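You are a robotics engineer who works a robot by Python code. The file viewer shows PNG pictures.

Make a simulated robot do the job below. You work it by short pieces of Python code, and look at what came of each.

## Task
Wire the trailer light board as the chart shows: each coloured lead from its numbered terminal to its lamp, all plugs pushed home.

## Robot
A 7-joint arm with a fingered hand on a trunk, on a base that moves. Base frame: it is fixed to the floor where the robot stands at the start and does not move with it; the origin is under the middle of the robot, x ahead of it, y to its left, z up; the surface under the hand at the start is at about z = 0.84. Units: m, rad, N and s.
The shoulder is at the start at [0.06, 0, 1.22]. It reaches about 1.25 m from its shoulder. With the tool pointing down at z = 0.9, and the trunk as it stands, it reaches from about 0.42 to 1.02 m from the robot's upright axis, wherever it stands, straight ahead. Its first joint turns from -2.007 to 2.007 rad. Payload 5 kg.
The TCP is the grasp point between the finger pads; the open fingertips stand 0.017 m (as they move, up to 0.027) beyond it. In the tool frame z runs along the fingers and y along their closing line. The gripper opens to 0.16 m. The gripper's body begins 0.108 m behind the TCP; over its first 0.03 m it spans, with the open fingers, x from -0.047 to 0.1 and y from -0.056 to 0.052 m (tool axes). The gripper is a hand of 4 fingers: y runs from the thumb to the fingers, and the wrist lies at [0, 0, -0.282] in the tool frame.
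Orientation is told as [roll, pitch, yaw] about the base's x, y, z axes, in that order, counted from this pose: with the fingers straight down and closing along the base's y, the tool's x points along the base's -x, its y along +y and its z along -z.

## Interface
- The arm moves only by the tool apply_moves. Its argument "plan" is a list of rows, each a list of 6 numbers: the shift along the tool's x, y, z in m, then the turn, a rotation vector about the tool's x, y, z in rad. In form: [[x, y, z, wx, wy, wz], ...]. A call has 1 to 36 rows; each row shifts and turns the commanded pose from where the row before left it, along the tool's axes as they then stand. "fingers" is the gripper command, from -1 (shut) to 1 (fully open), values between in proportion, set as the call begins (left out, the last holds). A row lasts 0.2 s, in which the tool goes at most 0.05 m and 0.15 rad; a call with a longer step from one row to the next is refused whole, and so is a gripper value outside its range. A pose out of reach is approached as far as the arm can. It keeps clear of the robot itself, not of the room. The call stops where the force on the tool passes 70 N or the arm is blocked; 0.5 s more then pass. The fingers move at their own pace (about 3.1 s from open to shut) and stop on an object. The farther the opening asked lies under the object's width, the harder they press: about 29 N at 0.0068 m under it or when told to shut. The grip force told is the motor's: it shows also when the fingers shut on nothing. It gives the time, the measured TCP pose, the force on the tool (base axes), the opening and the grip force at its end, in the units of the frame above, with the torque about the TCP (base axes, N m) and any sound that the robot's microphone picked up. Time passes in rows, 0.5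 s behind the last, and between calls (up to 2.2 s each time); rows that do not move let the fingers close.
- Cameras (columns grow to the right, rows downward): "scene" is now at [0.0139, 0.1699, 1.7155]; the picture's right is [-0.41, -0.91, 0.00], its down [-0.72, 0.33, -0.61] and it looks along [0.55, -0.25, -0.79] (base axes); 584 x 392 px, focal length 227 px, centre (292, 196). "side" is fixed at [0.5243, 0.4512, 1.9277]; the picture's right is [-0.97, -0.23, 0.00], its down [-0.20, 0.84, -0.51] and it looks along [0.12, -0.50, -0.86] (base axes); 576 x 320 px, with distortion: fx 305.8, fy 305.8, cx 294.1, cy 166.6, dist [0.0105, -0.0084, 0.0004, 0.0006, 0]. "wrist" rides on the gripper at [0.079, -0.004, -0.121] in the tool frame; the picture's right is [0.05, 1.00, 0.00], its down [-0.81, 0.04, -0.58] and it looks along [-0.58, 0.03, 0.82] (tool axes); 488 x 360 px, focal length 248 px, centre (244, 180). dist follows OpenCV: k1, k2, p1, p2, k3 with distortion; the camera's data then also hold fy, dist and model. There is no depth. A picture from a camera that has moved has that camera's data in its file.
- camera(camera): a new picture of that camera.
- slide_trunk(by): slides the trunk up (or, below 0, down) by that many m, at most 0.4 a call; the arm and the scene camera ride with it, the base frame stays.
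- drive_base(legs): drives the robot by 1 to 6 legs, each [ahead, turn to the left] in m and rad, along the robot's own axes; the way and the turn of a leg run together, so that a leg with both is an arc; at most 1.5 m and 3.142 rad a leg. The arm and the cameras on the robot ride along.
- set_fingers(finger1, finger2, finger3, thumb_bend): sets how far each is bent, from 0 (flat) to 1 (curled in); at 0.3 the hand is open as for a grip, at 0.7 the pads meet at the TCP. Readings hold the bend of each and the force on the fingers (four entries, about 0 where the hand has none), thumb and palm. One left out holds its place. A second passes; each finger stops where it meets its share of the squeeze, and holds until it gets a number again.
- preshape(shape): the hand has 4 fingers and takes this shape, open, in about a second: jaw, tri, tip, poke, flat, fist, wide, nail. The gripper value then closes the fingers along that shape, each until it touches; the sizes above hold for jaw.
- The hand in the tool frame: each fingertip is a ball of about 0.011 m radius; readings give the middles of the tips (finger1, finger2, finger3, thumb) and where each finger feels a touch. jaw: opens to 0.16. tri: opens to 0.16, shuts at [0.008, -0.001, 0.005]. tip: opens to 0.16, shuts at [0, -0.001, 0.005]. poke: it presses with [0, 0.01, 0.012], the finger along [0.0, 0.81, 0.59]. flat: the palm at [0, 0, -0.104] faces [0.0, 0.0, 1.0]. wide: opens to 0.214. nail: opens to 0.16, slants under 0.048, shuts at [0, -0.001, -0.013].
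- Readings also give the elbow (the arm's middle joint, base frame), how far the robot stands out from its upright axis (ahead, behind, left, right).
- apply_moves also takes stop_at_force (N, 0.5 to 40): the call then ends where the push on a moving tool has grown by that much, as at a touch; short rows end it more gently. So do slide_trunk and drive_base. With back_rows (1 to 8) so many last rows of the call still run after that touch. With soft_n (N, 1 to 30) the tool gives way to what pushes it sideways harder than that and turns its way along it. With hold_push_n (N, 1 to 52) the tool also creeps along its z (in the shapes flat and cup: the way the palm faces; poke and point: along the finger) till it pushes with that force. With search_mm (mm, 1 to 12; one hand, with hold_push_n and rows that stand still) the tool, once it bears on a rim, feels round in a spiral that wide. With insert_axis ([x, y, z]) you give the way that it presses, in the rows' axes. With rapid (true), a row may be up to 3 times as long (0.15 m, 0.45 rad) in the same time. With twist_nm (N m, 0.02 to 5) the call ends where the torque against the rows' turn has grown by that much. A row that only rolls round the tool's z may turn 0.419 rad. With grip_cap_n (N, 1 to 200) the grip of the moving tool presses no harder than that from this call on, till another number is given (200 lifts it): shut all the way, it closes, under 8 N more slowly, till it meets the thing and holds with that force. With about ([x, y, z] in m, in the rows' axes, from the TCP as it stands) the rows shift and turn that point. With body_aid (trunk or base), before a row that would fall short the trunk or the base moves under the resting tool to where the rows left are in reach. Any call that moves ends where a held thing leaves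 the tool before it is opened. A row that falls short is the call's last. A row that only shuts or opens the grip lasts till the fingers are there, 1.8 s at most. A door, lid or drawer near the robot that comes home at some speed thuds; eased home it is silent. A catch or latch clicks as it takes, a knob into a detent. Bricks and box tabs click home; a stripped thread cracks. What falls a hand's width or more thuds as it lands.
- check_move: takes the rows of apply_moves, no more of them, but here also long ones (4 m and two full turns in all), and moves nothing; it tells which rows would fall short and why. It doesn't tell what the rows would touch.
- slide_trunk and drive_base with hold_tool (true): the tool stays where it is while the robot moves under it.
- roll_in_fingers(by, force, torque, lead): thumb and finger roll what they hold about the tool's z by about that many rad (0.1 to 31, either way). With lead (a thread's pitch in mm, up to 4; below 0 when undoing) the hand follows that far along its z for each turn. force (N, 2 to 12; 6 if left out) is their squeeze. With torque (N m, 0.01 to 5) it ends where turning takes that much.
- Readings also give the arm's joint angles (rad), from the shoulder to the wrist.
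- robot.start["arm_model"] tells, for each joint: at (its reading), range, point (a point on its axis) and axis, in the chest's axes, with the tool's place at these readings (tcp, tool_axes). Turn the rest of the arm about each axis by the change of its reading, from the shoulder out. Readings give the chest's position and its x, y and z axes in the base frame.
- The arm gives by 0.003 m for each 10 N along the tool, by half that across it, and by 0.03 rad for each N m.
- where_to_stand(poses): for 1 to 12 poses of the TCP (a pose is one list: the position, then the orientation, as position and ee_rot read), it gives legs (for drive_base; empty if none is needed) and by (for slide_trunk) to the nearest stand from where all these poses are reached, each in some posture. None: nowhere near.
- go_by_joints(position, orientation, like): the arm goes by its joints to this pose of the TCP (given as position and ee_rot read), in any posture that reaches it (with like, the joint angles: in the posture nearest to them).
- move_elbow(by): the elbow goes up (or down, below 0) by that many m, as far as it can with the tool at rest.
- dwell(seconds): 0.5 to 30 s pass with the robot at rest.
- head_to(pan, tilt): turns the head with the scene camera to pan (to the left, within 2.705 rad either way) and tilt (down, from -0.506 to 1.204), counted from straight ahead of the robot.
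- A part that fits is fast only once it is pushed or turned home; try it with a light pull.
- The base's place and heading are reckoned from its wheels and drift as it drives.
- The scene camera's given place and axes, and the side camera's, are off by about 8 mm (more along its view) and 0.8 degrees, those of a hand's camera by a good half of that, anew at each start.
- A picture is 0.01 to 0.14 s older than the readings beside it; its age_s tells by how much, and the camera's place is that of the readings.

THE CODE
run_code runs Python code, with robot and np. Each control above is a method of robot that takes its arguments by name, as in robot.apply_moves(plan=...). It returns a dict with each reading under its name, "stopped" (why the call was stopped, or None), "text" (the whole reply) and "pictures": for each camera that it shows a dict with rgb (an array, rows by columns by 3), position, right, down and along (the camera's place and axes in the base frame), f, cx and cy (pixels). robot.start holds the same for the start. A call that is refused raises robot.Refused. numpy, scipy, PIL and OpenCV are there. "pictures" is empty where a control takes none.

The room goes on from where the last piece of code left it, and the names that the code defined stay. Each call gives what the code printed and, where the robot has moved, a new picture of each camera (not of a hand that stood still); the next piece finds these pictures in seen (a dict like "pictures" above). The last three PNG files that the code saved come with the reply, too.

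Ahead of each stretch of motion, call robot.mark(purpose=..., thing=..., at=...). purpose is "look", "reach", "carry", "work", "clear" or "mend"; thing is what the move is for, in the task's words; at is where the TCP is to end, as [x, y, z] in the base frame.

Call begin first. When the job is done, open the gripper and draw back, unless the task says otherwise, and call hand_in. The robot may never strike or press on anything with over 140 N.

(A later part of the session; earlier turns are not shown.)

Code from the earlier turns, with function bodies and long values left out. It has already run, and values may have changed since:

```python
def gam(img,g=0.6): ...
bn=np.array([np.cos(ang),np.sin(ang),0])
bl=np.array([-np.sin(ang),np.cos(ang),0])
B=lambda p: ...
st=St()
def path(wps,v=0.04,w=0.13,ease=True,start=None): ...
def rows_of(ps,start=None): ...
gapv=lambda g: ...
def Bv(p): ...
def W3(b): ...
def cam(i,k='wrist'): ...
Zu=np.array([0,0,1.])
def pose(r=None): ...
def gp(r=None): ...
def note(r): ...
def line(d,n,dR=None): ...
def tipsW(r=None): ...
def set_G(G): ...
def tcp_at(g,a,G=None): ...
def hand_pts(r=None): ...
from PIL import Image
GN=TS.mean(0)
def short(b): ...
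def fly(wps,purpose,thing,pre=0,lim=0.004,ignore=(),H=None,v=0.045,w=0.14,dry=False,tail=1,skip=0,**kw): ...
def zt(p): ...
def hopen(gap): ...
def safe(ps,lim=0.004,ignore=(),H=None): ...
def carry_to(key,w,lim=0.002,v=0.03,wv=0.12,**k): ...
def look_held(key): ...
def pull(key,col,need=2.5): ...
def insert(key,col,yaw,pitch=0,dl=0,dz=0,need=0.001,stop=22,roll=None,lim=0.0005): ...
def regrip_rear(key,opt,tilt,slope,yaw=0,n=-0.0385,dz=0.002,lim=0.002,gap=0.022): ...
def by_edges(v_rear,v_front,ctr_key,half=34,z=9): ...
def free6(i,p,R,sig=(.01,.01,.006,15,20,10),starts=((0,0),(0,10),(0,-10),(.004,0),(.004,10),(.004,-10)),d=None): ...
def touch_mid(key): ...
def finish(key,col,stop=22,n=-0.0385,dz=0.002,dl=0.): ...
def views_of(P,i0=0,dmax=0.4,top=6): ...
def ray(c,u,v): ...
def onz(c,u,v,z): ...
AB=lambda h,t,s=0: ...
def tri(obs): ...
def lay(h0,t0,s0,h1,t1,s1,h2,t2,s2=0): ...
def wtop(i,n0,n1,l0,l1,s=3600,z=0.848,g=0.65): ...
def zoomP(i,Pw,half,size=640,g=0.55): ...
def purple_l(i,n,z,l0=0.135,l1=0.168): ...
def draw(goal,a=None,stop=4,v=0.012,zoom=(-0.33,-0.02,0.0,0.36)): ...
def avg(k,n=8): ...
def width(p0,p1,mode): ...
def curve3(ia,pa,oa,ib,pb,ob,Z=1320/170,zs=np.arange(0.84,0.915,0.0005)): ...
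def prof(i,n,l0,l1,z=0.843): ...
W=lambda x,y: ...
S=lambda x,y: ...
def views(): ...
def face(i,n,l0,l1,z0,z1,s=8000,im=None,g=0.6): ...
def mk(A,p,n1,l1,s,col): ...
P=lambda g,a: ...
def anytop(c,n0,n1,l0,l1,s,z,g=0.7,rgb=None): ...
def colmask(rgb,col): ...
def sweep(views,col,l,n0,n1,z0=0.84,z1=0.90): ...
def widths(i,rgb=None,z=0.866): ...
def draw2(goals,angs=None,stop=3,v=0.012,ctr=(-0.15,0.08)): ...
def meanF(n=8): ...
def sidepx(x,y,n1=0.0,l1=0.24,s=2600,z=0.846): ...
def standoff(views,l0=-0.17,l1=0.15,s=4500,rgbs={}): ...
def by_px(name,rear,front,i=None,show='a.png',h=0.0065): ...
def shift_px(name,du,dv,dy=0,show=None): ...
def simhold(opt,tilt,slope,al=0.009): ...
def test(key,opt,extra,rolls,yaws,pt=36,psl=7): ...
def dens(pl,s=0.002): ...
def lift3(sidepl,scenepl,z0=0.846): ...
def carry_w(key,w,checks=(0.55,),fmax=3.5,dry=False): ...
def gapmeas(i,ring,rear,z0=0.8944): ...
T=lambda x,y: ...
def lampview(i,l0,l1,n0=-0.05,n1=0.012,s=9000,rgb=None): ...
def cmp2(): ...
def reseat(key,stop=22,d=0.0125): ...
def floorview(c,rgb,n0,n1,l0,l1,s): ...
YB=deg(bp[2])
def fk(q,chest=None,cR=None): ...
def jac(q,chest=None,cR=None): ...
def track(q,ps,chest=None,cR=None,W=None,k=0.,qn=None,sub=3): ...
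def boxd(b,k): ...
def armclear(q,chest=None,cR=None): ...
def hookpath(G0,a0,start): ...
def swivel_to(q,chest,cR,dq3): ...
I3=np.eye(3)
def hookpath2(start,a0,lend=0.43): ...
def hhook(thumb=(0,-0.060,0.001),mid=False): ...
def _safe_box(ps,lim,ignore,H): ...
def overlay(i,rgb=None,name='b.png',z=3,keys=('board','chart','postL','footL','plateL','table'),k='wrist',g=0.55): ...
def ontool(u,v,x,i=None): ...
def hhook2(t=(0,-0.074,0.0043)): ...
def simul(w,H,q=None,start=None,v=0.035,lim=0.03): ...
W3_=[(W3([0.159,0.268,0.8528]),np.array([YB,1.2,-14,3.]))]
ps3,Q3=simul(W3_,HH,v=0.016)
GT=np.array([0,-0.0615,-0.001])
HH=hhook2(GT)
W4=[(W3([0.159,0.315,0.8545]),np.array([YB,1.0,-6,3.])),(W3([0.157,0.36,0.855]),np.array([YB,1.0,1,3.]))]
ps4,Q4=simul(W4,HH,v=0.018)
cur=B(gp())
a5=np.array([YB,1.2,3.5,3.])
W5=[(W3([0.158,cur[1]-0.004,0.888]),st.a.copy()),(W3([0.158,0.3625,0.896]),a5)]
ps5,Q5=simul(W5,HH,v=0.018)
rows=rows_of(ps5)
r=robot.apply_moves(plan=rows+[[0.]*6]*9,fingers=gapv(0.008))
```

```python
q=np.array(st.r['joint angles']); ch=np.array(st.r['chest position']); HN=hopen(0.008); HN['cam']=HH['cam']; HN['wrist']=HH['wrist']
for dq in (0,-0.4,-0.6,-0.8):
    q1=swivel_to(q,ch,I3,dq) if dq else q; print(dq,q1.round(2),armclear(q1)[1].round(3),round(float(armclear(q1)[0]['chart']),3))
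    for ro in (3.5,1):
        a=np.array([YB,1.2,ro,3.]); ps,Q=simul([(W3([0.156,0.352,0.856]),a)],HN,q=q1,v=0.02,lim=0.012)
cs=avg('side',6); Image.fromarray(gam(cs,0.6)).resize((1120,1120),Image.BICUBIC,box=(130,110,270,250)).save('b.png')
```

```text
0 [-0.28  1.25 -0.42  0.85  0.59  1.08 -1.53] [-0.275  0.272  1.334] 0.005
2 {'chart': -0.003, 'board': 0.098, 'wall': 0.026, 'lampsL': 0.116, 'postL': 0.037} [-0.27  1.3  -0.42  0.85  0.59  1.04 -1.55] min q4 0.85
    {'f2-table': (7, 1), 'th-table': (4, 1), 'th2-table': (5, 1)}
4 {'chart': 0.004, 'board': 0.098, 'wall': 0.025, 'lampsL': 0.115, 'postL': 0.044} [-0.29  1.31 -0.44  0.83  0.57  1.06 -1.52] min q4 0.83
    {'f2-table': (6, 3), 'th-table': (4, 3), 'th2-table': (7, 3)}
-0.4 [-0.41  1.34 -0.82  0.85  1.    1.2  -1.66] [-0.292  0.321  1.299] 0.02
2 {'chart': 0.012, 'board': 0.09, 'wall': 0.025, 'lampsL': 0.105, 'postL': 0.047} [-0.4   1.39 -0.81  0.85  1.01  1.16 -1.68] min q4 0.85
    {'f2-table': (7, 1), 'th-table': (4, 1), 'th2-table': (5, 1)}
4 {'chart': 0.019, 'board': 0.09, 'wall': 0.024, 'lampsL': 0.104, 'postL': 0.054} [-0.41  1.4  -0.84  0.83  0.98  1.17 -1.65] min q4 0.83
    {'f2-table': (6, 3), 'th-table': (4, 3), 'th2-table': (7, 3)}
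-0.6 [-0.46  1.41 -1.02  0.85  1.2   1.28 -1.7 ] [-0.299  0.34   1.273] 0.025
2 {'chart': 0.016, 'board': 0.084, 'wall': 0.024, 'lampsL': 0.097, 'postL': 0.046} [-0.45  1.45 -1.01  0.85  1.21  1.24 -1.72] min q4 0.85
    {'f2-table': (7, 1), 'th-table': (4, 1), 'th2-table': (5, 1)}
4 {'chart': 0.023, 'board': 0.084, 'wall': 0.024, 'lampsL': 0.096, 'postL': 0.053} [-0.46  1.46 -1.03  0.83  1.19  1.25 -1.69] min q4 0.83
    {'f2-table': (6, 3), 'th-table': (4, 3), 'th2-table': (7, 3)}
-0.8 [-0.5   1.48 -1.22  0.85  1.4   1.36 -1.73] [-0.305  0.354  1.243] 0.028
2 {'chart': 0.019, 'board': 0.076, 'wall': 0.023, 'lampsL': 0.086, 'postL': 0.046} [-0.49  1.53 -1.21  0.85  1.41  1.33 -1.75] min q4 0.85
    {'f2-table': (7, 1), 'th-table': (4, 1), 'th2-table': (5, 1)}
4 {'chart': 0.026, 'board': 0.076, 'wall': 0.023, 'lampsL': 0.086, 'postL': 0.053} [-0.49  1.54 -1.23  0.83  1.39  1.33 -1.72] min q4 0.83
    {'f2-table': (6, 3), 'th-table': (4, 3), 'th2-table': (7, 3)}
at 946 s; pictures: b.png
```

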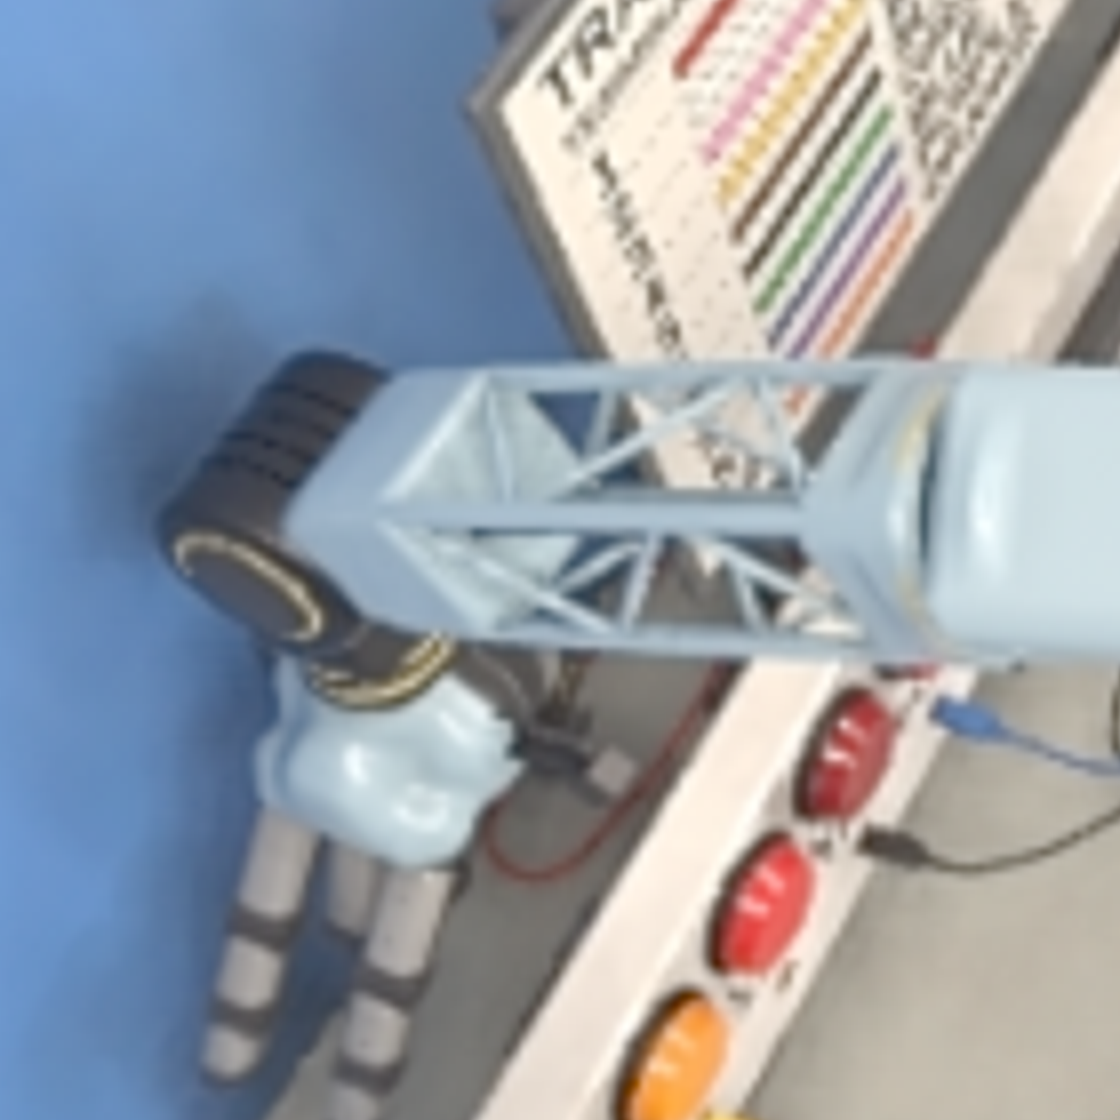

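```python
GT=np.array([0,-0.0625,0.003]); set_G(GT); print(B(gp()))
HT=dict(HN); HT['th']=HH['th']; HT['th2']=HH['th2']
a6=np.array([YB,0.7,0,3.])
W6=[(W3([0.157,0.326,0.864]),a6)]; ps6,Q6=simul(W6,HT,v=0.012,lim=0.012)
robot.mark(purpose='reach',thing='red lead: thumb into its loop',at=[float(x) for x in ps6[-1][0]])
r=robot.apply_moves(plan=rows_of(ps6)); st.a=a6; note(r); print(r['fingertips'],r['bend'])
tb=B(pose()[0]+pose()[1]@np.array(r['fingertips'][3])); print(tb)
W7=[(W3([0.159,0.331,0.8575]),a6),(W3([0.161,0.39,0.8570]),np.array([YB,0.5,3,3.])),(W3([0.156,0.472,0.8570]),np.array([YB,1.5,9,3.]))]
ps7,Q7=simul(W7,HT,v=0.018,lim=0.012)
```

```text
[0.1582 0.3036 0.8712]
4 {'chart': 0.009, 'board': 0.119, 'wall': 0.022, 'lampsL': 0.134, 'postL': 0.05} [-0.31  1.32 -0.46  0.74  0.55  1.14 -1.45] min q4 0.74
    {'cam-upL': (5, 3)}
[332] t 947.3 stop None | G [0.9671 0.0981 0.8628] B [0.157  0.3263 0.8628] angerr [0.18 0.09 0.04] read-cam [0.2 0.3 0.3] F [0.1, -0.6, -0.8] M [0.0, 0.02, 0.0] gap 0.0675 gf 26.0 ff [0.0, 0.0, 0.1, 0.0, 0.1, 0.1]
    q [-0.314, 1.314, -0.457, 0.745, 0.539, 1.136, -1.442] elb [0.5346, 0.1339, 1.2986]
[[0.0294, 0.1254, -0.0142], [0.0002, 0.0136, -0.0122], [-0.0297, 0.1253, -0.0141], [0.0003, -0.063, 0.0053]] [0.01, 0.73, 0.02, 0.4]
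[0.1568 0.3259 0.8604]
10 {'chart': 0.042, 'board': 0.103, 'wall': 0.015, 'lampsL': 0.114, 'postL': 0.082} [-0.33  1.47 -0.39  0.39  0.61  1.22 -1.28] min q4 0.39
    {'th-table': (9, 5), 'cam-upL': (7, 0)}
at 949 s; pictures: scene, wrist, side
```

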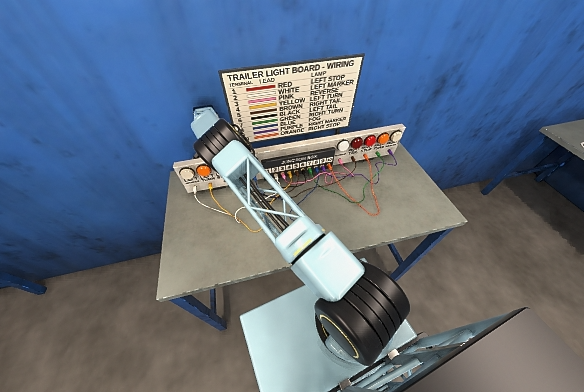

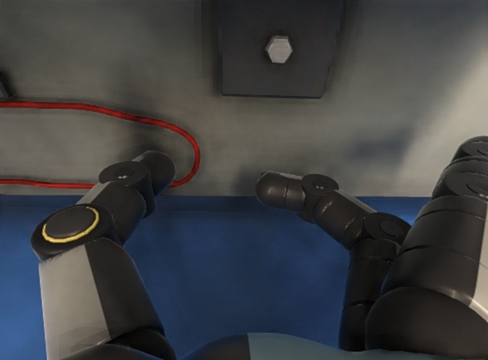

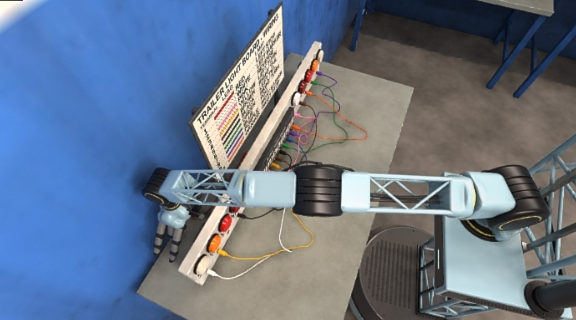

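```python
GT=np.array([0,-0.063,0.0053]); set_G(GT); print(B(gp()))
W7=[(W3([0.159,0.332,0.8565]),a6),(W3([0.160,0.385,0.8562]),np.array([YB,0.7,4,3.])),(W3([0.151,0.468,0.8556]),np.array([YB,3,11,3.]))]
ps7,Q7=simul(W7,HT,v=0.018,lim=0.012); t=robot.check_move(plan=rows_of(ps7))['text']; print(t[:60])
if Q7[:,3].min()>0.48 and t.startswith('every'):
    robot.mark(purpose='work',thing='red lead: draw its loop into the open',at=[float(x) for x in ps7[-1][0]])
    r=robot.apply_moves(plan=rows_of(ps7)); st.a=W7[-1][1]; note(r); print(r['fingertips'][3],B(pose()[0]+pose()[1]@np.array(r['fingertips'][3])))
    Image.fromarray(gam(cam(st.i)['rgb'],0.55)).resize((1220,900),Image.BICUBIC).save('a.png')
```

```text
[0.1571 0.3259 0.8604]
10 {'chart': 0.042, 'board': 0.108, 'wall': 0.017, 'lampsL': 0.123, 'postL': 0.083} [-0.36  1.36 -0.37  0.62  0.63  1.09 -1.37] min q4 0.58
    {'th-table': (10, 9), 'cam-upL': (7, 0), 'cam-board': (11, 9)}
every row is in reach
fingertips at the last pose, as now be
[333] t 954.2 stop None | G [0.9858 0.2379 0.8563] B [0.1516 0.4673 0.8563] angerr [-0.19  0.25  0.02] read-cam [-0.3 -1.1  1. ] F [-0.1, 0.6, -0.4] M [0.02, 0.0, -0.02] gap 0.0072 gf 0.2 ff [0.0, 0.1, 0.0, 0.0, 0.1, 0.0]
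    q [-0.351, 1.356, -0.342, 0.62, 0.599, 1.087, -1.354] elb [0.5312, 0.1563, 1.2781]
[0.0008, -0.0155, -0.0145] [0.1497 0.5087 0.8868]
at 954 s; pictures: scene, wrist, side, a.png
```

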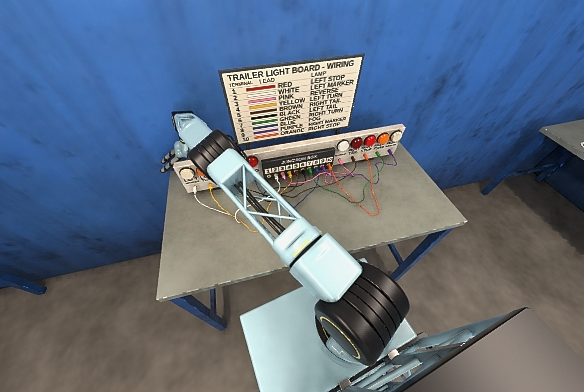

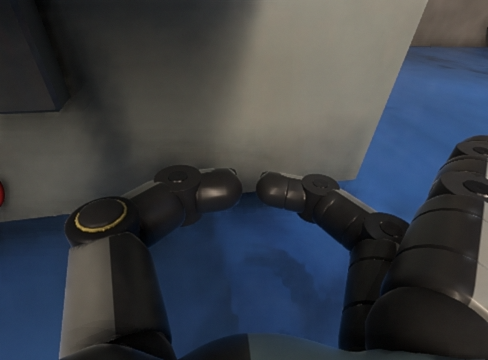

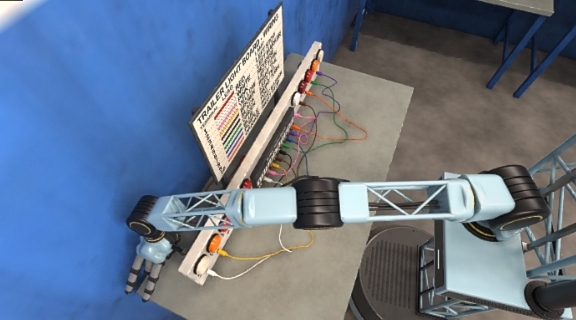

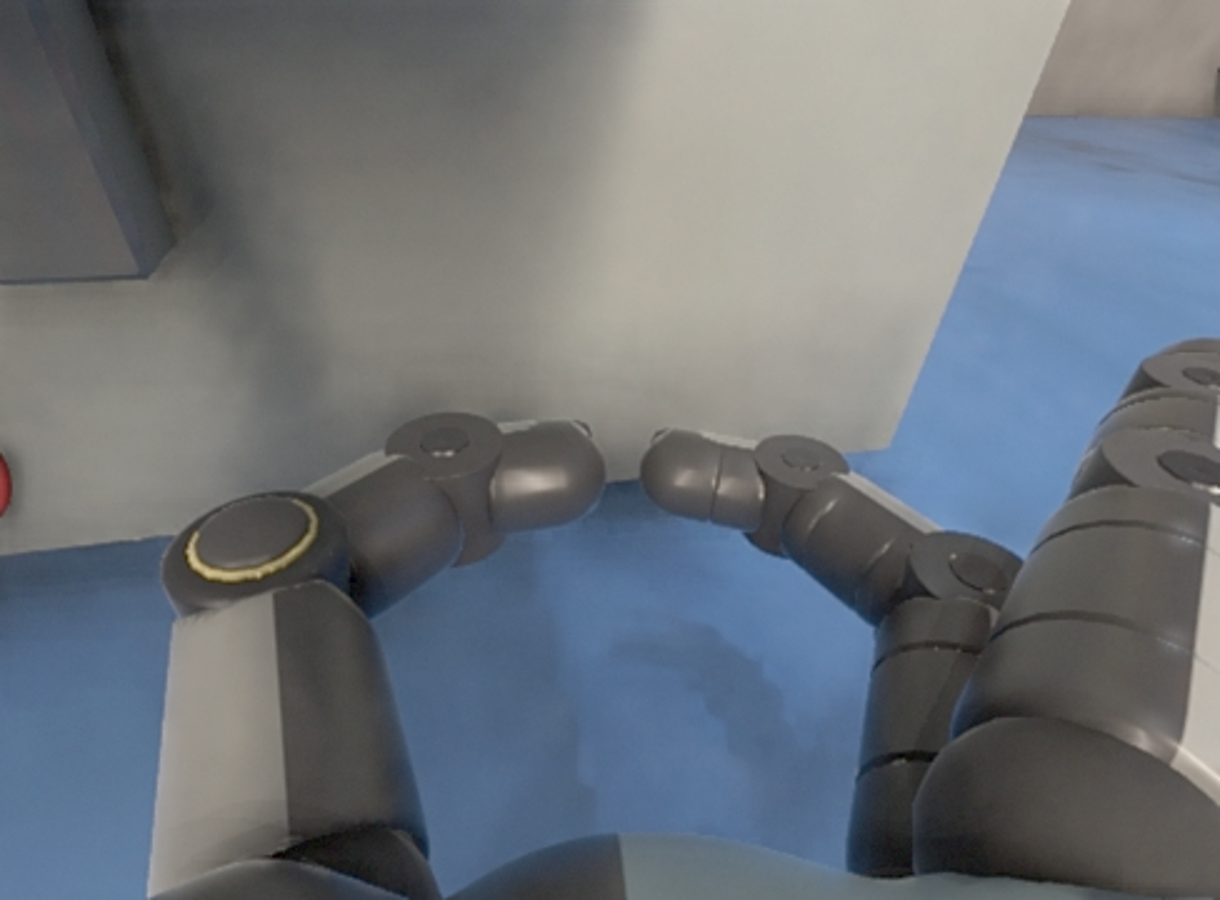

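```python
c=cam(st.i); print(B(onz(c,2,193,0.844)))
cs=avg('side',8); Image.fromarray(anytop(cam(st.i,'side'),0.08,0.22,0.0,0.5,3000,0.844,g=0.5,rgb=cs)).save('a.png')
set_G(GN); print(B(gp()))
```

```text
[0.1676 0.3707 0.844 ]
[0.1506 0.5224 0.8884]
at 954 s; pictures: a.png
```

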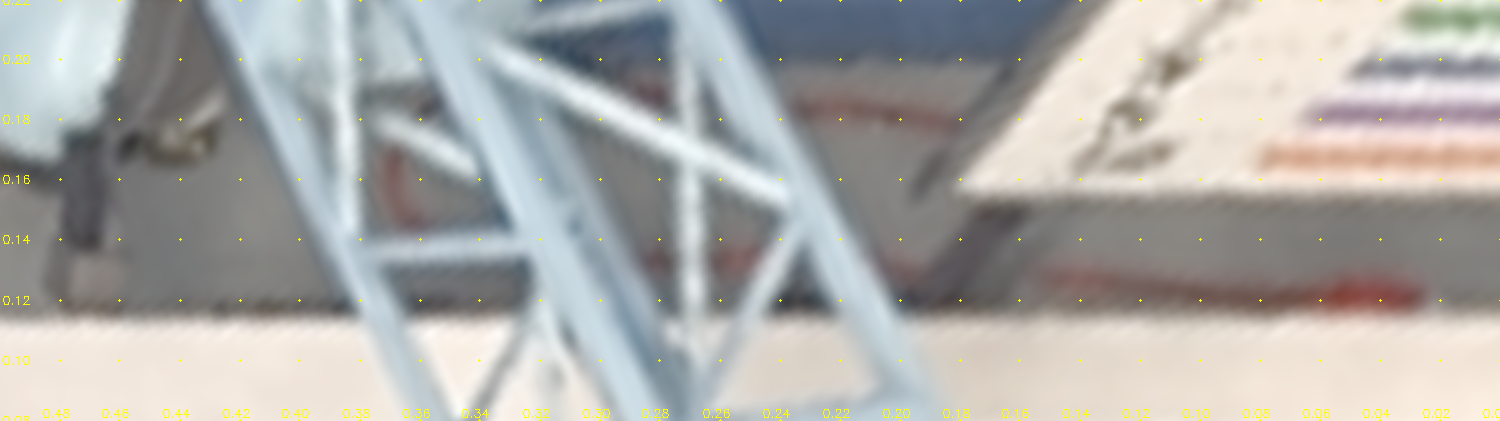

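```python
def armclear(q,chest=None,cR=None):
    p,R,P_,A_=fk(q,chest,cR); t=np.linspace(0,0.92,24)[:,None]; f=Bv(P_[4]*(1-t)+P_[5]*t); rad_=0.056-0.006*t[:,0]
    wh=Bv(P_[5]+np.outer([-0.02,0,0.02],A_[5])); out={}
    for k in ('chart','board','wall','lampsL','postL'):
        out[k]=min((boxd(f,k)-rad_).min(),(boxd(wh,k)-0.05).min())
    return out,B(P_[3])
q=np.array(st.r['joint angles']); ch=np.array(st.r['chest position']); HN=hand_pts(); HN['cam']=HH['cam']; HN['wrist']=HH['wrist']
a8=np.array([YB,1.5,3,3.]); W8=[(W3([0.161,0.43,0.895]),np.array([YB,1.2,5,3.])),(W3([0.161,0.372,0.878]),a8)]
print(armclear(q)[1])
for dq in (0,-0.4,-0.6,-0.8):
    q1=swivel_to(q,ch,I3,dq) if dq else q; print(dq,q1.round(2),armclear(q1)[1].round(3))
    ps,Q=simul(W8+[(W3([0.161,0.371,0.855]),a8)],HN,q=q1,v=0.02,lim=0.012)
```

```text
[-0.2833  0.3111  1.2808]
0 [-0.35  1.36 -0.34  0.62  0.6   1.09 -1.35] [-0.283  0.311  1.281]
11 {'chart': 0.006, 'board': 0.089, 'wall': 0.019, 'lampsL': 0.107, 'postL': 0.047} [-0.27  1.32 -0.39  0.79  0.54  1.06 -1.49] min q4 0.6
    {'cam-upL': (8, 5), 'f2-table': (4, 10), 'th-table': (3, 10), 'th2-table': (5, 10)}
-0.4 [-0.45  1.42 -0.74  0.62  1.02  1.18 -1.45] [-0.299  0.343  1.26 ]
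11 {'chart': 0.021, 'board': 0.082, 'wall': 0.021, 'lampsL': 0.097, 'postL': 0.06} [-0.39  1.4  -0.78  0.79  0.96  1.16 -1.62] min q4 0.6
    {'cam-upL': (8, 5), 'f2-table': (4, 10), 'th-table': (3, 10), 'th2-table': (5, 10)}
-0.6 [-0.49  1.46 -0.94  0.62  1.22  1.24 -1.48] [-0.306  0.356  1.244]
11 {'chart': 0.026, 'board': 0.076, 'wall': 0.021, 'lampsL': 0.09, 'postL': 0.064} [-0.44  1.46 -0.98  0.79  1.17  1.23 -1.67] min q4 0.6
    {'cam-upL': (8, 5), 'f2-table': (4, 10), 'th-table': (3, 10), 'th2-table': (5, 10)}
-0.8 [-0.52  1.51 -1.14  0.62  1.42  1.3  -1.5 ] [-0.312  0.365  1.225]
11 {'chart': 0.029, 'board': 0.069, 'wall': 0.021, 'lampsL': 0.08, 'postL': 0.065} [-0.48  1.53 -1.18  0.79  1.37  1.31 -1.69] min q4 0.6
    {'cam-upL': (8, 5), 'f2-table': (4, 10), 'th-table': (3, 10), 'th2-table': (5, 10)}
at 954 s; pictures: none, as the robot has not moved
```

```python
robot.mark(purpose='reach',thing='red lead: elbow clear of the chart',at=[float(x) for x in pose()[0]])
r=robot.move_elbow(by=-0.036); note(r)
ps,Q=simul(W8+[(W3([0.161,0.371,0.855]),a8)],HN,v=0.02,lim=0.012)
if min(armclear(x)[0]['chart'] for x in Q)>0.018:
    fly(W8,'reach','red lead: pinch its loop',H=HN,lim=0.005,v=0.025,w=0.1,tail=1); print(st.r['fingertips'])
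    Image.fromarray(anytop(cam(st.i),0.10,0.21,0.27,0.47,7000,0.844,g=0.5)).save('b.png')
```

```text
[334] t 955.9 stop None | G [0.994  0.2922 0.8889] B [0.1503 0.5221 0.8889] angerr [-0.11  0.2  -0.03] read-cam [-0.4 -1.1  0.9] F [-0.4, -0.7, 0.7] M [0.05, -0.04, -0.02] gap 0.0072 gf 0.1 ff [0.0, 0.0, 0.0, 0.0, 0.1, 0.0]
    q [-0.476, 1.447, -0.86, 0.62, 1.145, 1.208, -1.473] elb [0.5189, 0.2018, 1.2537]
11 {'chart': 0.024, 'board': 0.079, 'wall': 0.022, 'lampsL': 0.093, 'postL': 0.063} [-0.42  1.44 -0.9   0.78  1.09  1.2  -1.65] min q4 0.6
    {'cam-upL': (8, 5), 'f2-table': (4, 10), 'th-table': (3, 10), 'th2-table': (5, 10)}
[335] t 958.0 stop None | G [0.9812 0.1428 0.8773] B [0.1633 0.3727 0.8773] angerr [ 0.35 -0.12 -0.  ] read-cam [0.9 1.4 0.8] F [-0.6, -0.7, 0.5] M [0.03, 0.0, 0.01] gap 0.0072 gf 0.1 ff [0.0, 0.1, 0.1, 0.0, 0.0, 0.0]
    q [-0.422, 1.407, -0.892, 0.794, 1.068, 1.215, -1.644] elb [0.5285, 0.1732, 1.2743]
[[0.0302, 0.1231, -0.0129], [0.0007, 0.0151, -0.0108], [-0.0294, 0.1253, -0.0158], [0.0008, -0.0155, -0.0145]]
at 958 s; pictures: scene, wrist, side, b.png
```

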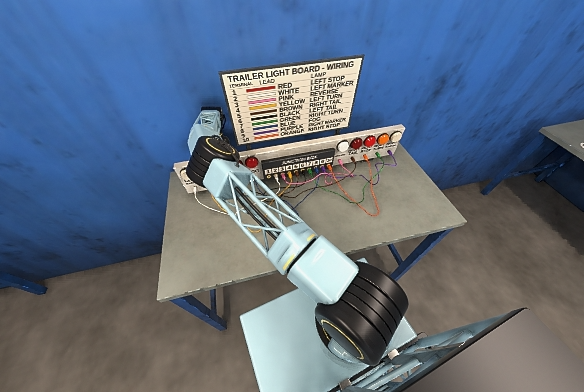

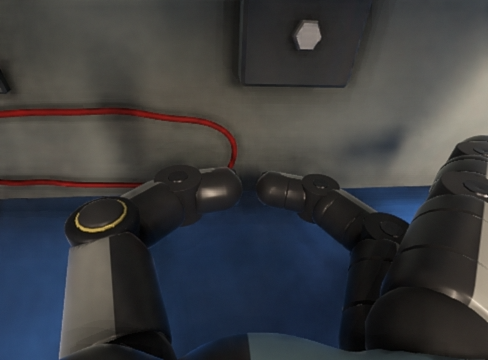

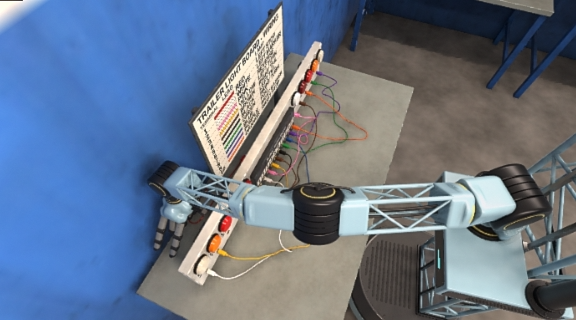

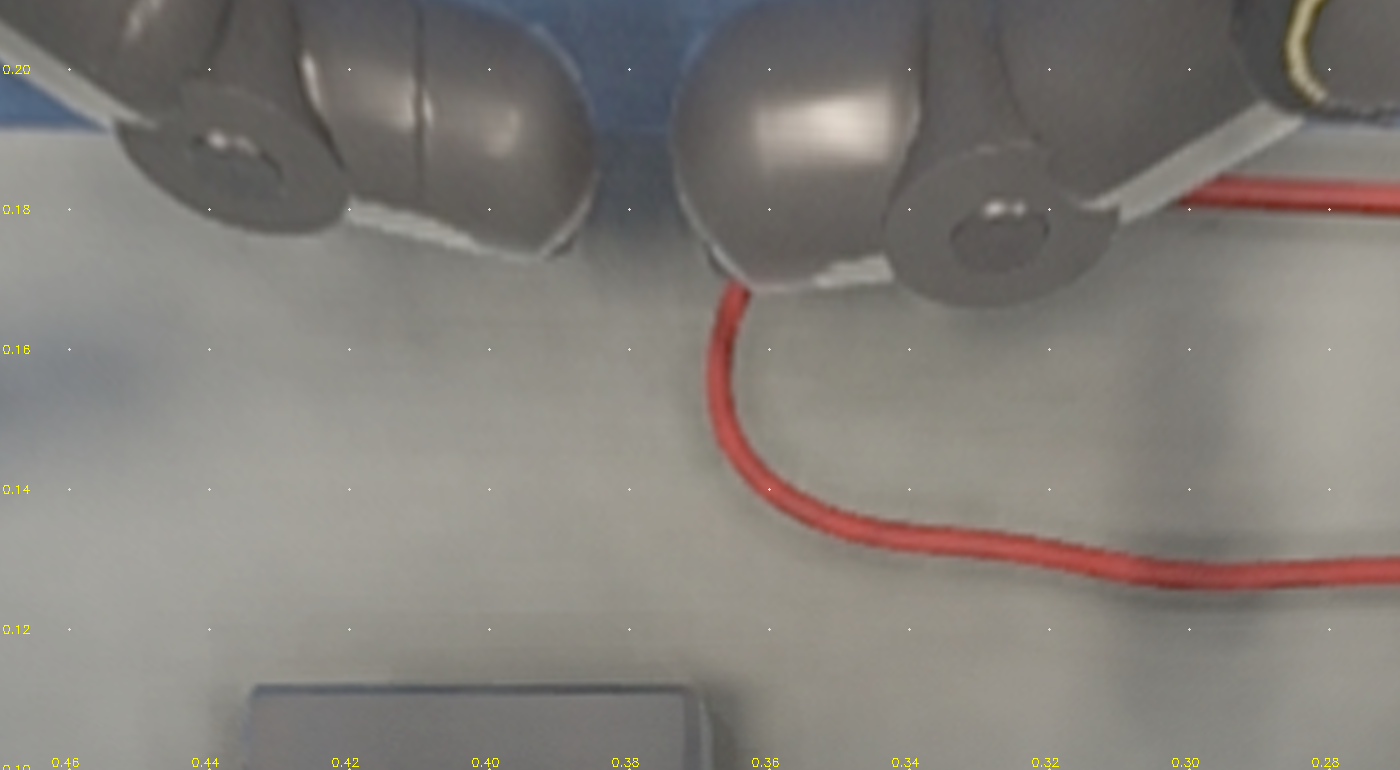

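```python
set_G(GN); g=W3([0.157,0.3637,0.8555])
ps=path([(g+Zu*0.008,a8),(g+Zu*0.003,a8)],0.008,0.06,ease=False); ps+=[(ps[-1][0]-Zu*0.0012*j,ps[-1][1]) for j in range(1,9)]
Q=track(np.array(st.r['joint angles']),ps); print(min(armclear(x)[0]['chart'] for x in Q),short(safe(ps[:5],0.012,(),HN)))
robot.mark(purpose='reach',thing='red lead: pinch its loop',at=tcp_at(g,a8))
r=robot.apply_moves(plan=rows_of(ps),stop_at_force=4); st.a=a8; note(r); print(r['fingertips'],[B(x).round(4) for x in tipsW()])
wa=avg('wrist',4); Image.fromarray(gam(wa,0.45)).resize((1200,1000),Image.BICUBIC,box=(187,125,307,225)).save('a.png')
```

```text
0.018335706758337345 {'f2-table': 5.4, 'th-table': 4.3, 'th2-table': 6.2}
[336] t 961.3 stop stopped in row 11: the force on the tool changed by as much as was asked; the commanded pose now lies on the row's line, as far along as the tool got | G [0.9721 0.1352 0.8518] B [0.1556 0.3637 0.8518] angerr [-0.23  0.11 -0.19] read-cam [-0.5  0.8  0.7] F [-0.3, 0.2, 2.0] M [-0.05, -0.02, 0.01] gap 0.0078 gf 0.2 ff [0.0, 0.1, 0.0, 0.0, 1.7, 0.1]
    q [-0.431, 1.417, -0.874, 0.836, 1.063, 1.175, -1.667] elb [0.5266, 0.1812, 1.2638]
    ['touch: [-, -, -, [-0.0001, -0.0185, -0.0014]]', "stopped in row 11: the force on the tool changed by as much as was asked; the commanded pose now lies on the row's line, as far along as the tool got"]
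[[0.0302, 0.1231, -0.0129], [0.0007, 0.0151, -0.0108], [-0.0294, 0.1253, -0.0158], [-0.0004, -0.0174, -0.0141]] [array([0.1257, 0.4881, 0.8636]), array([0.155 , 0.3807, 0.8515]), array([0.1852, 0.4897, 0.8682]), array([0.1559, 0.3481, 0.8515])]
at 961 s; pictures: scene, wrist, side, a.png
```

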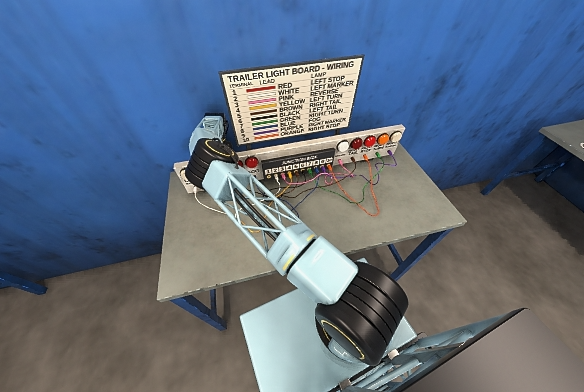

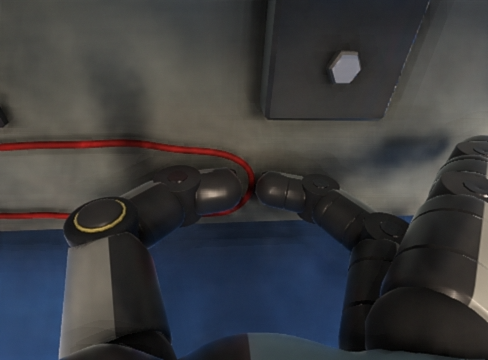

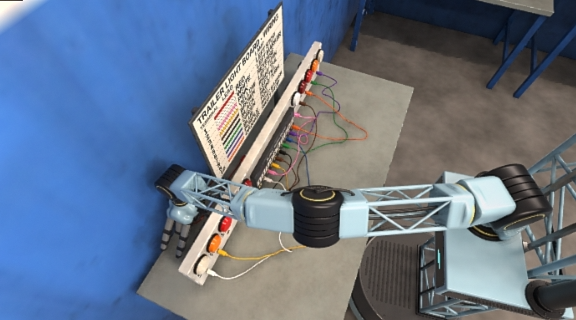

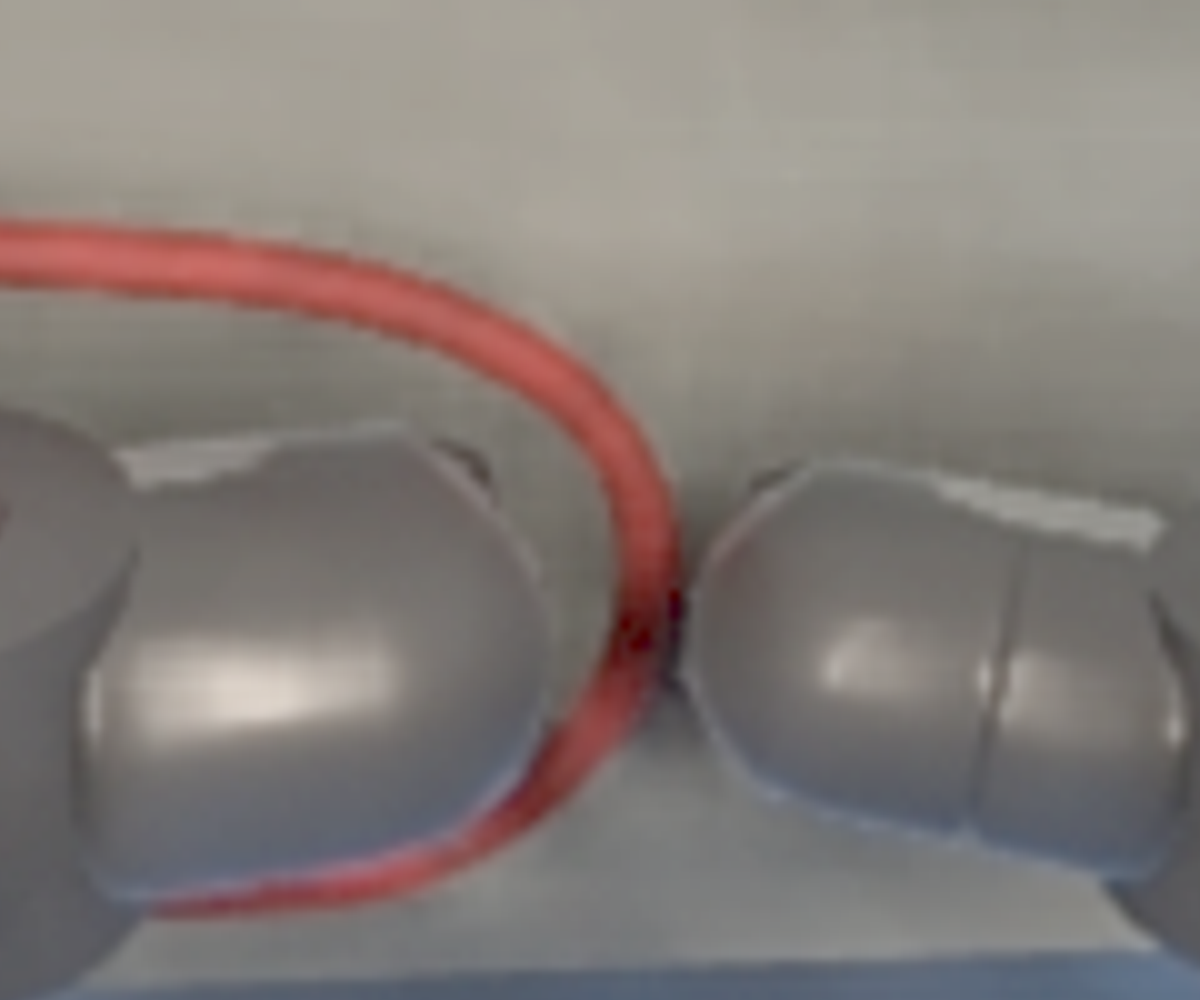

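```python
a9=a8+[0,0,-1,0]; ps=path([(gp()-Zu*0.0018,a9)],0.002,0.02,ease=False)
robot.mark(purpose='reach',thing='red lead: pinch its loop',at=[float(x) for x in ps[-1][0]])
r=robot.apply_moves(plan=rows_of(ps)+[[0.]*6]); st.a=a9; note(r); print(r['fingertips'],[B(x).round(4) for x in tipsW()])
if r['touch'][1] is not None or r['force'][2]>4.5:
    rows=line(-Zu*0.0008,6)
    r=robot.apply_moves(plan=rows,fingers=-1); note(r); print(r['fingertips'],r['bend'])
wa=avg('wrist',1); Image.fromarray(gam(wa,0.45)).resize((1200,1000),Image.BICUBIC,box=(187,125,307,225)).save('a.png')
```

```text
[337] t 961.7 stop None | G [0.9721 0.1349 0.8524] B [0.1556 0.3634 0.8524] angerr [-0.02 -0.42  0.39] read-cam [-0.4  1.  -0.3] F [-1.8, 0.7, 4.0] M [-0.07, 0.04, -0.02] gap 0.0083 gf 0.0 ff [0.1, 0.0, 0.0, 0.0, 4.1, 0.0]
    q [-0.436, 1.417, -0.878, 0.84, 1.056, 1.168, -1.672] elb [0.5285, 0.1803, 1.2667]
    ['touch: [-, -, -, [0.0003, -0.0179, -0.0021]]']
[[0.0302, 0.1231, -0.0129], [0.0007, 0.0151, -0.0108], [-0.0294, 0.1253, -0.0158], [-0.0004, -0.0174, -0.0141]] [array([0.1243, 0.4877, 0.8625]), array([0.1548, 0.3804, 0.8519]), array([0.1838, 0.4899, 0.8676]), array([0.1561, 0.3478, 0.8523])]
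at 962 s; pictures: scene, wrist, side, a.png
```

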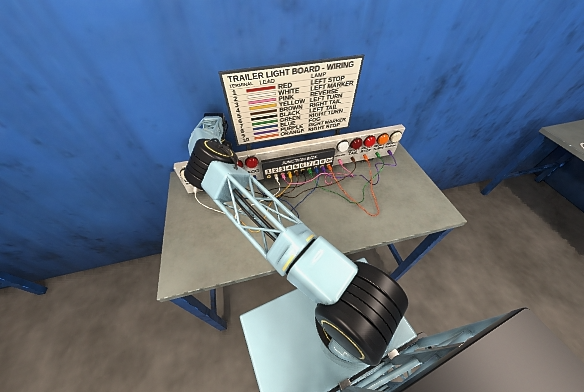

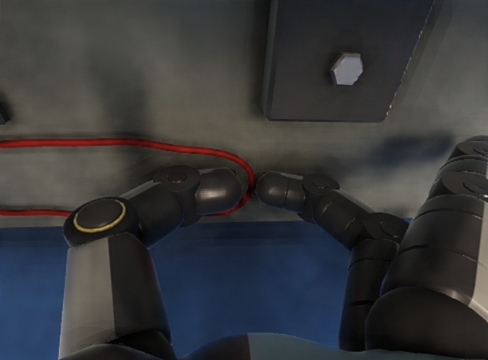

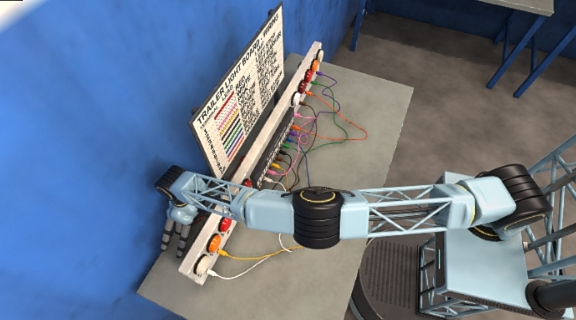

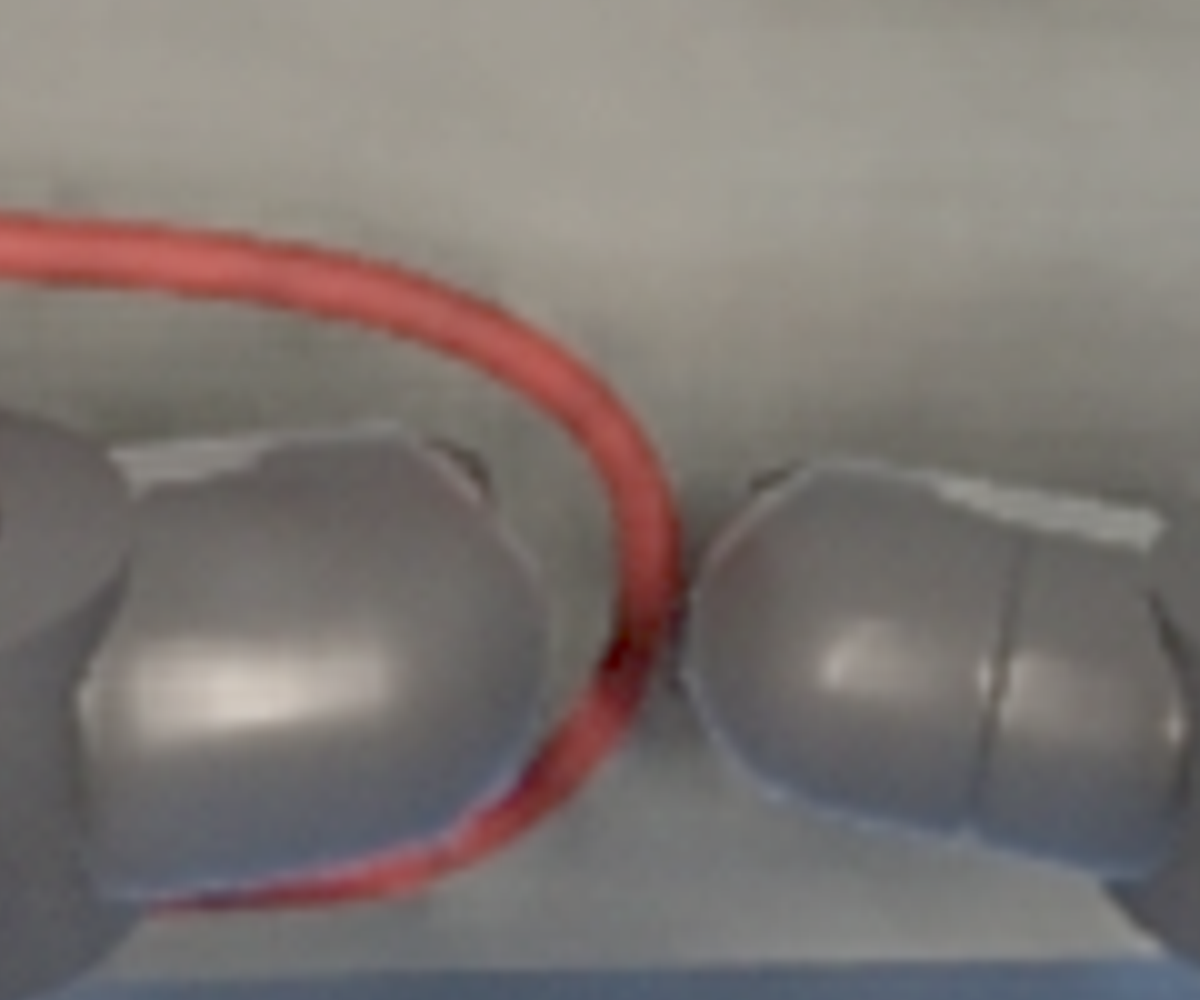

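```python
a9=np.array([YB,0.7,0.3,3.]); ps=path([(gp()-Zu*0.0008+bl*0.0005,a9)],0.002,0.02,ease=False)
robot.mark(purpose='reach',thing='red lead: pinch its loop',at=[float(x) for x in ps[-1][0]])
r=robot.apply_moves(plan=rows_of(ps)+[[0.]*6]); st.a=a9; note(r); print(r['fingertips'],[B(x).round(4) for x in tipsW()])
if r['force'][2]>3:
    r=robot.apply_moves(plan=line(-Zu*0.001,6),fingers=-1); note(r); print(r['fingertips'],r['bend'])
wa=avg('wrist',1); Image.fromarray(gam(wa,0.45)).resize((1200,1000),Image.BICUBIC,box=(187,125,307,225)).save('a.png')
```

```text
[338] t 962.6 stop None | G [0.9729 0.1364 0.8517] B [0.1562 0.365  0.8517] angerr [-0.12  0.05 -0.16] read-cam [-0.9  1.6  0.5] F [1.1, -1.7, 6.0] M [-0.12, 0.03, 0.02] gap 0.0077 gf 0.1 ff [0.0, 0.0, 0.1, 0.0, 5.4, 0.0]
    q [-0.431, 1.438, -0.895, 0.785, 1.026, 1.208, -1.616] elb [0.5289, 0.1786, 1.2544]
    ['touch: [-, -, -, [-0.0003, -0.0165, -0.0022]]']
[[0.0302, 0.1231, -0.0129], [0.0007, 0.0151, -0.0108], [-0.0294, 0.1253, -0.0158], [-0.0004, -0.0174, -0.0141]] [array([0.1262, 0.4898, 0.8584]), array([0.1555, 0.382 , 0.8507]), array([0.1858, 0.4917, 0.8621]), array([0.1565, 0.3494, 0.8522])]
[339] t 964.5 stop None | G [0.9723 0.1371 0.8536] B [0.1555 0.3656 0.8536] angerr [ 0.42  0.03 -0.07] read-cam [ 0.9  1.3 -0.9] F [-0.8, -0.5, 6.0] M [0.43, -0.09, 0.08] gap 0.0004 gf 28.9 ff [2.3, 0.0, 2.0, 0.1, 0.1, 0.1]
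    q [-0.428, 1.435, -0.888, 0.789, 1.031, 1.206, -1.621] elb [0.5233, 0.1748, 1.2546]
    ['touch: [[0.0298, 0.1096, 0.0075], -, [-0.0302, 0.1059, 0.0065], -]']
[[0.0299, 0.1099, -0.0027], [0.0006, 0.0067, -0.0105], [-0.0299, 0.1063, -0.0017], [-0.0004, -0.0112, -0.0141]] [0.14, 0.75, 0.17, 0.85]
at 964 s; pictures: scene, wrist, side, a.png
```

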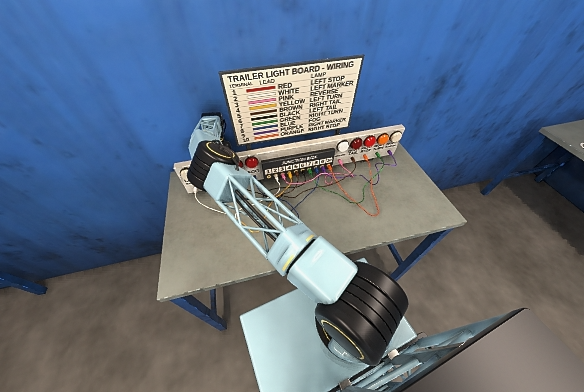

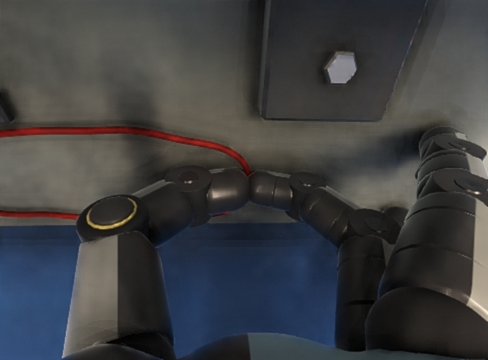

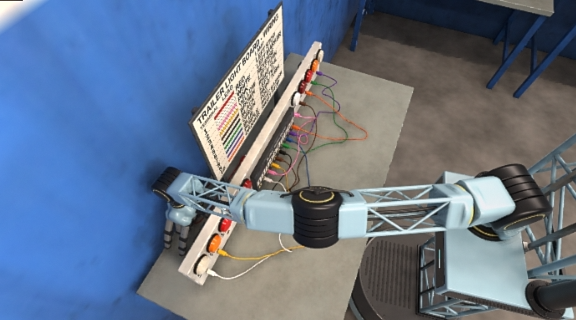

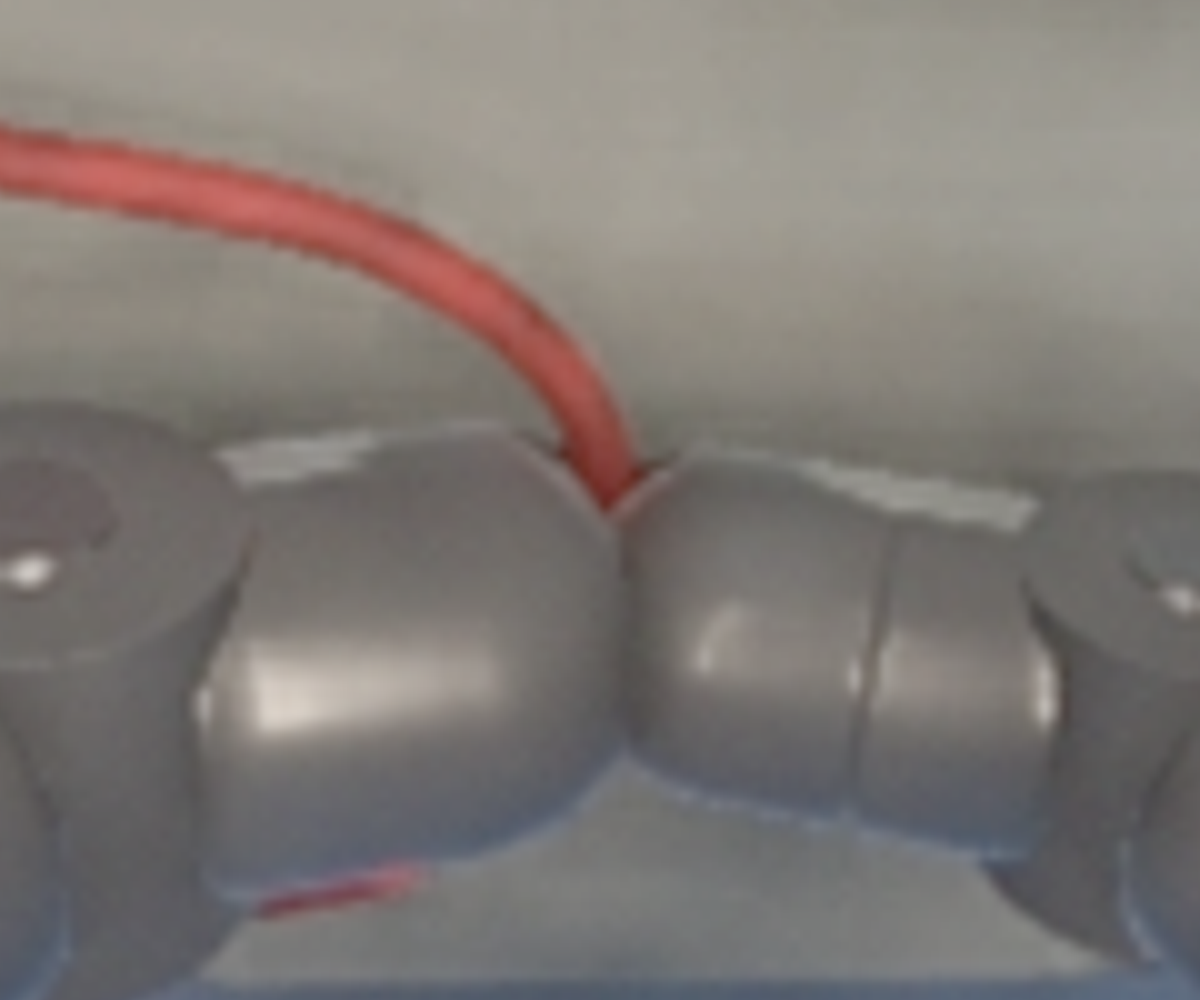

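```python
HC=hand_pts(); HC['cam']=HH['cam']; HC['wrist']=HH['wrist']
g=gp(); W9=[(g+Zu*0.012+bn*0.002,a9),(W3([0.16,0.385,0.90]),a9)]
ps,Q=simul(W9,HC,v=0.012,lim=0.01)
robot.mark(purpose='carry',thing='red lead',at=[float(x) for x in ps[-1][0]])
r=robot.apply_moves(plan=rows_of(ps)); note(r); print(r['fingertips'],r['bend'])
Image.fromarray(gam(cam(st.i)['rgb'],0.5)).resize((1220,900),Image.BICUBIC).save('a.png')
```

```text
7 {'chart': 0.028, 'board': 0.082, 'wall': 0.021, 'lampsL': 0.096, 'postL': 0.067} [-0.43  1.4  -0.91  0.73  1.01  1.27 -1.57] min q4 0.73
    {'f1-table': (4, 0), 'f2-table': (6, 0), 'f3-table': (3, 0), 'th-table': (7, 0), 'th2-table': (10, 0), 'cam-upL': (9, 6)}
[340] t 966.3 stop None | G [0.9809 0.1557 0.8944] B [0.1608 0.3854 0.8944] angerr [-0.23  0.39 -0.16] read-cam [-0.   0.8  0.4] F [0.2, -0.2, -0.3] M [0.01, 0.02, 0.01] gap 0.0004 gf 29.2 ff [0.0, 0.0, 0.1, 0.0, 0.0, 0.0]
    q [-0.424, 1.408, -0.895, 0.719, 0.988, 1.271, -1.553] elb [0.5255, 0.1748, 1.2707]
[[0.0299, 0.1018, 0.0031], [0.0002, 0.0069, -0.0104], [-0.0295, 0.0998, 0.003], [-0.0003, -0.0107, -0.0133]] [0.19, 0.75, 0.22, 0.85]
at 966 s; pictures: scene, wrist, side, a.png
```

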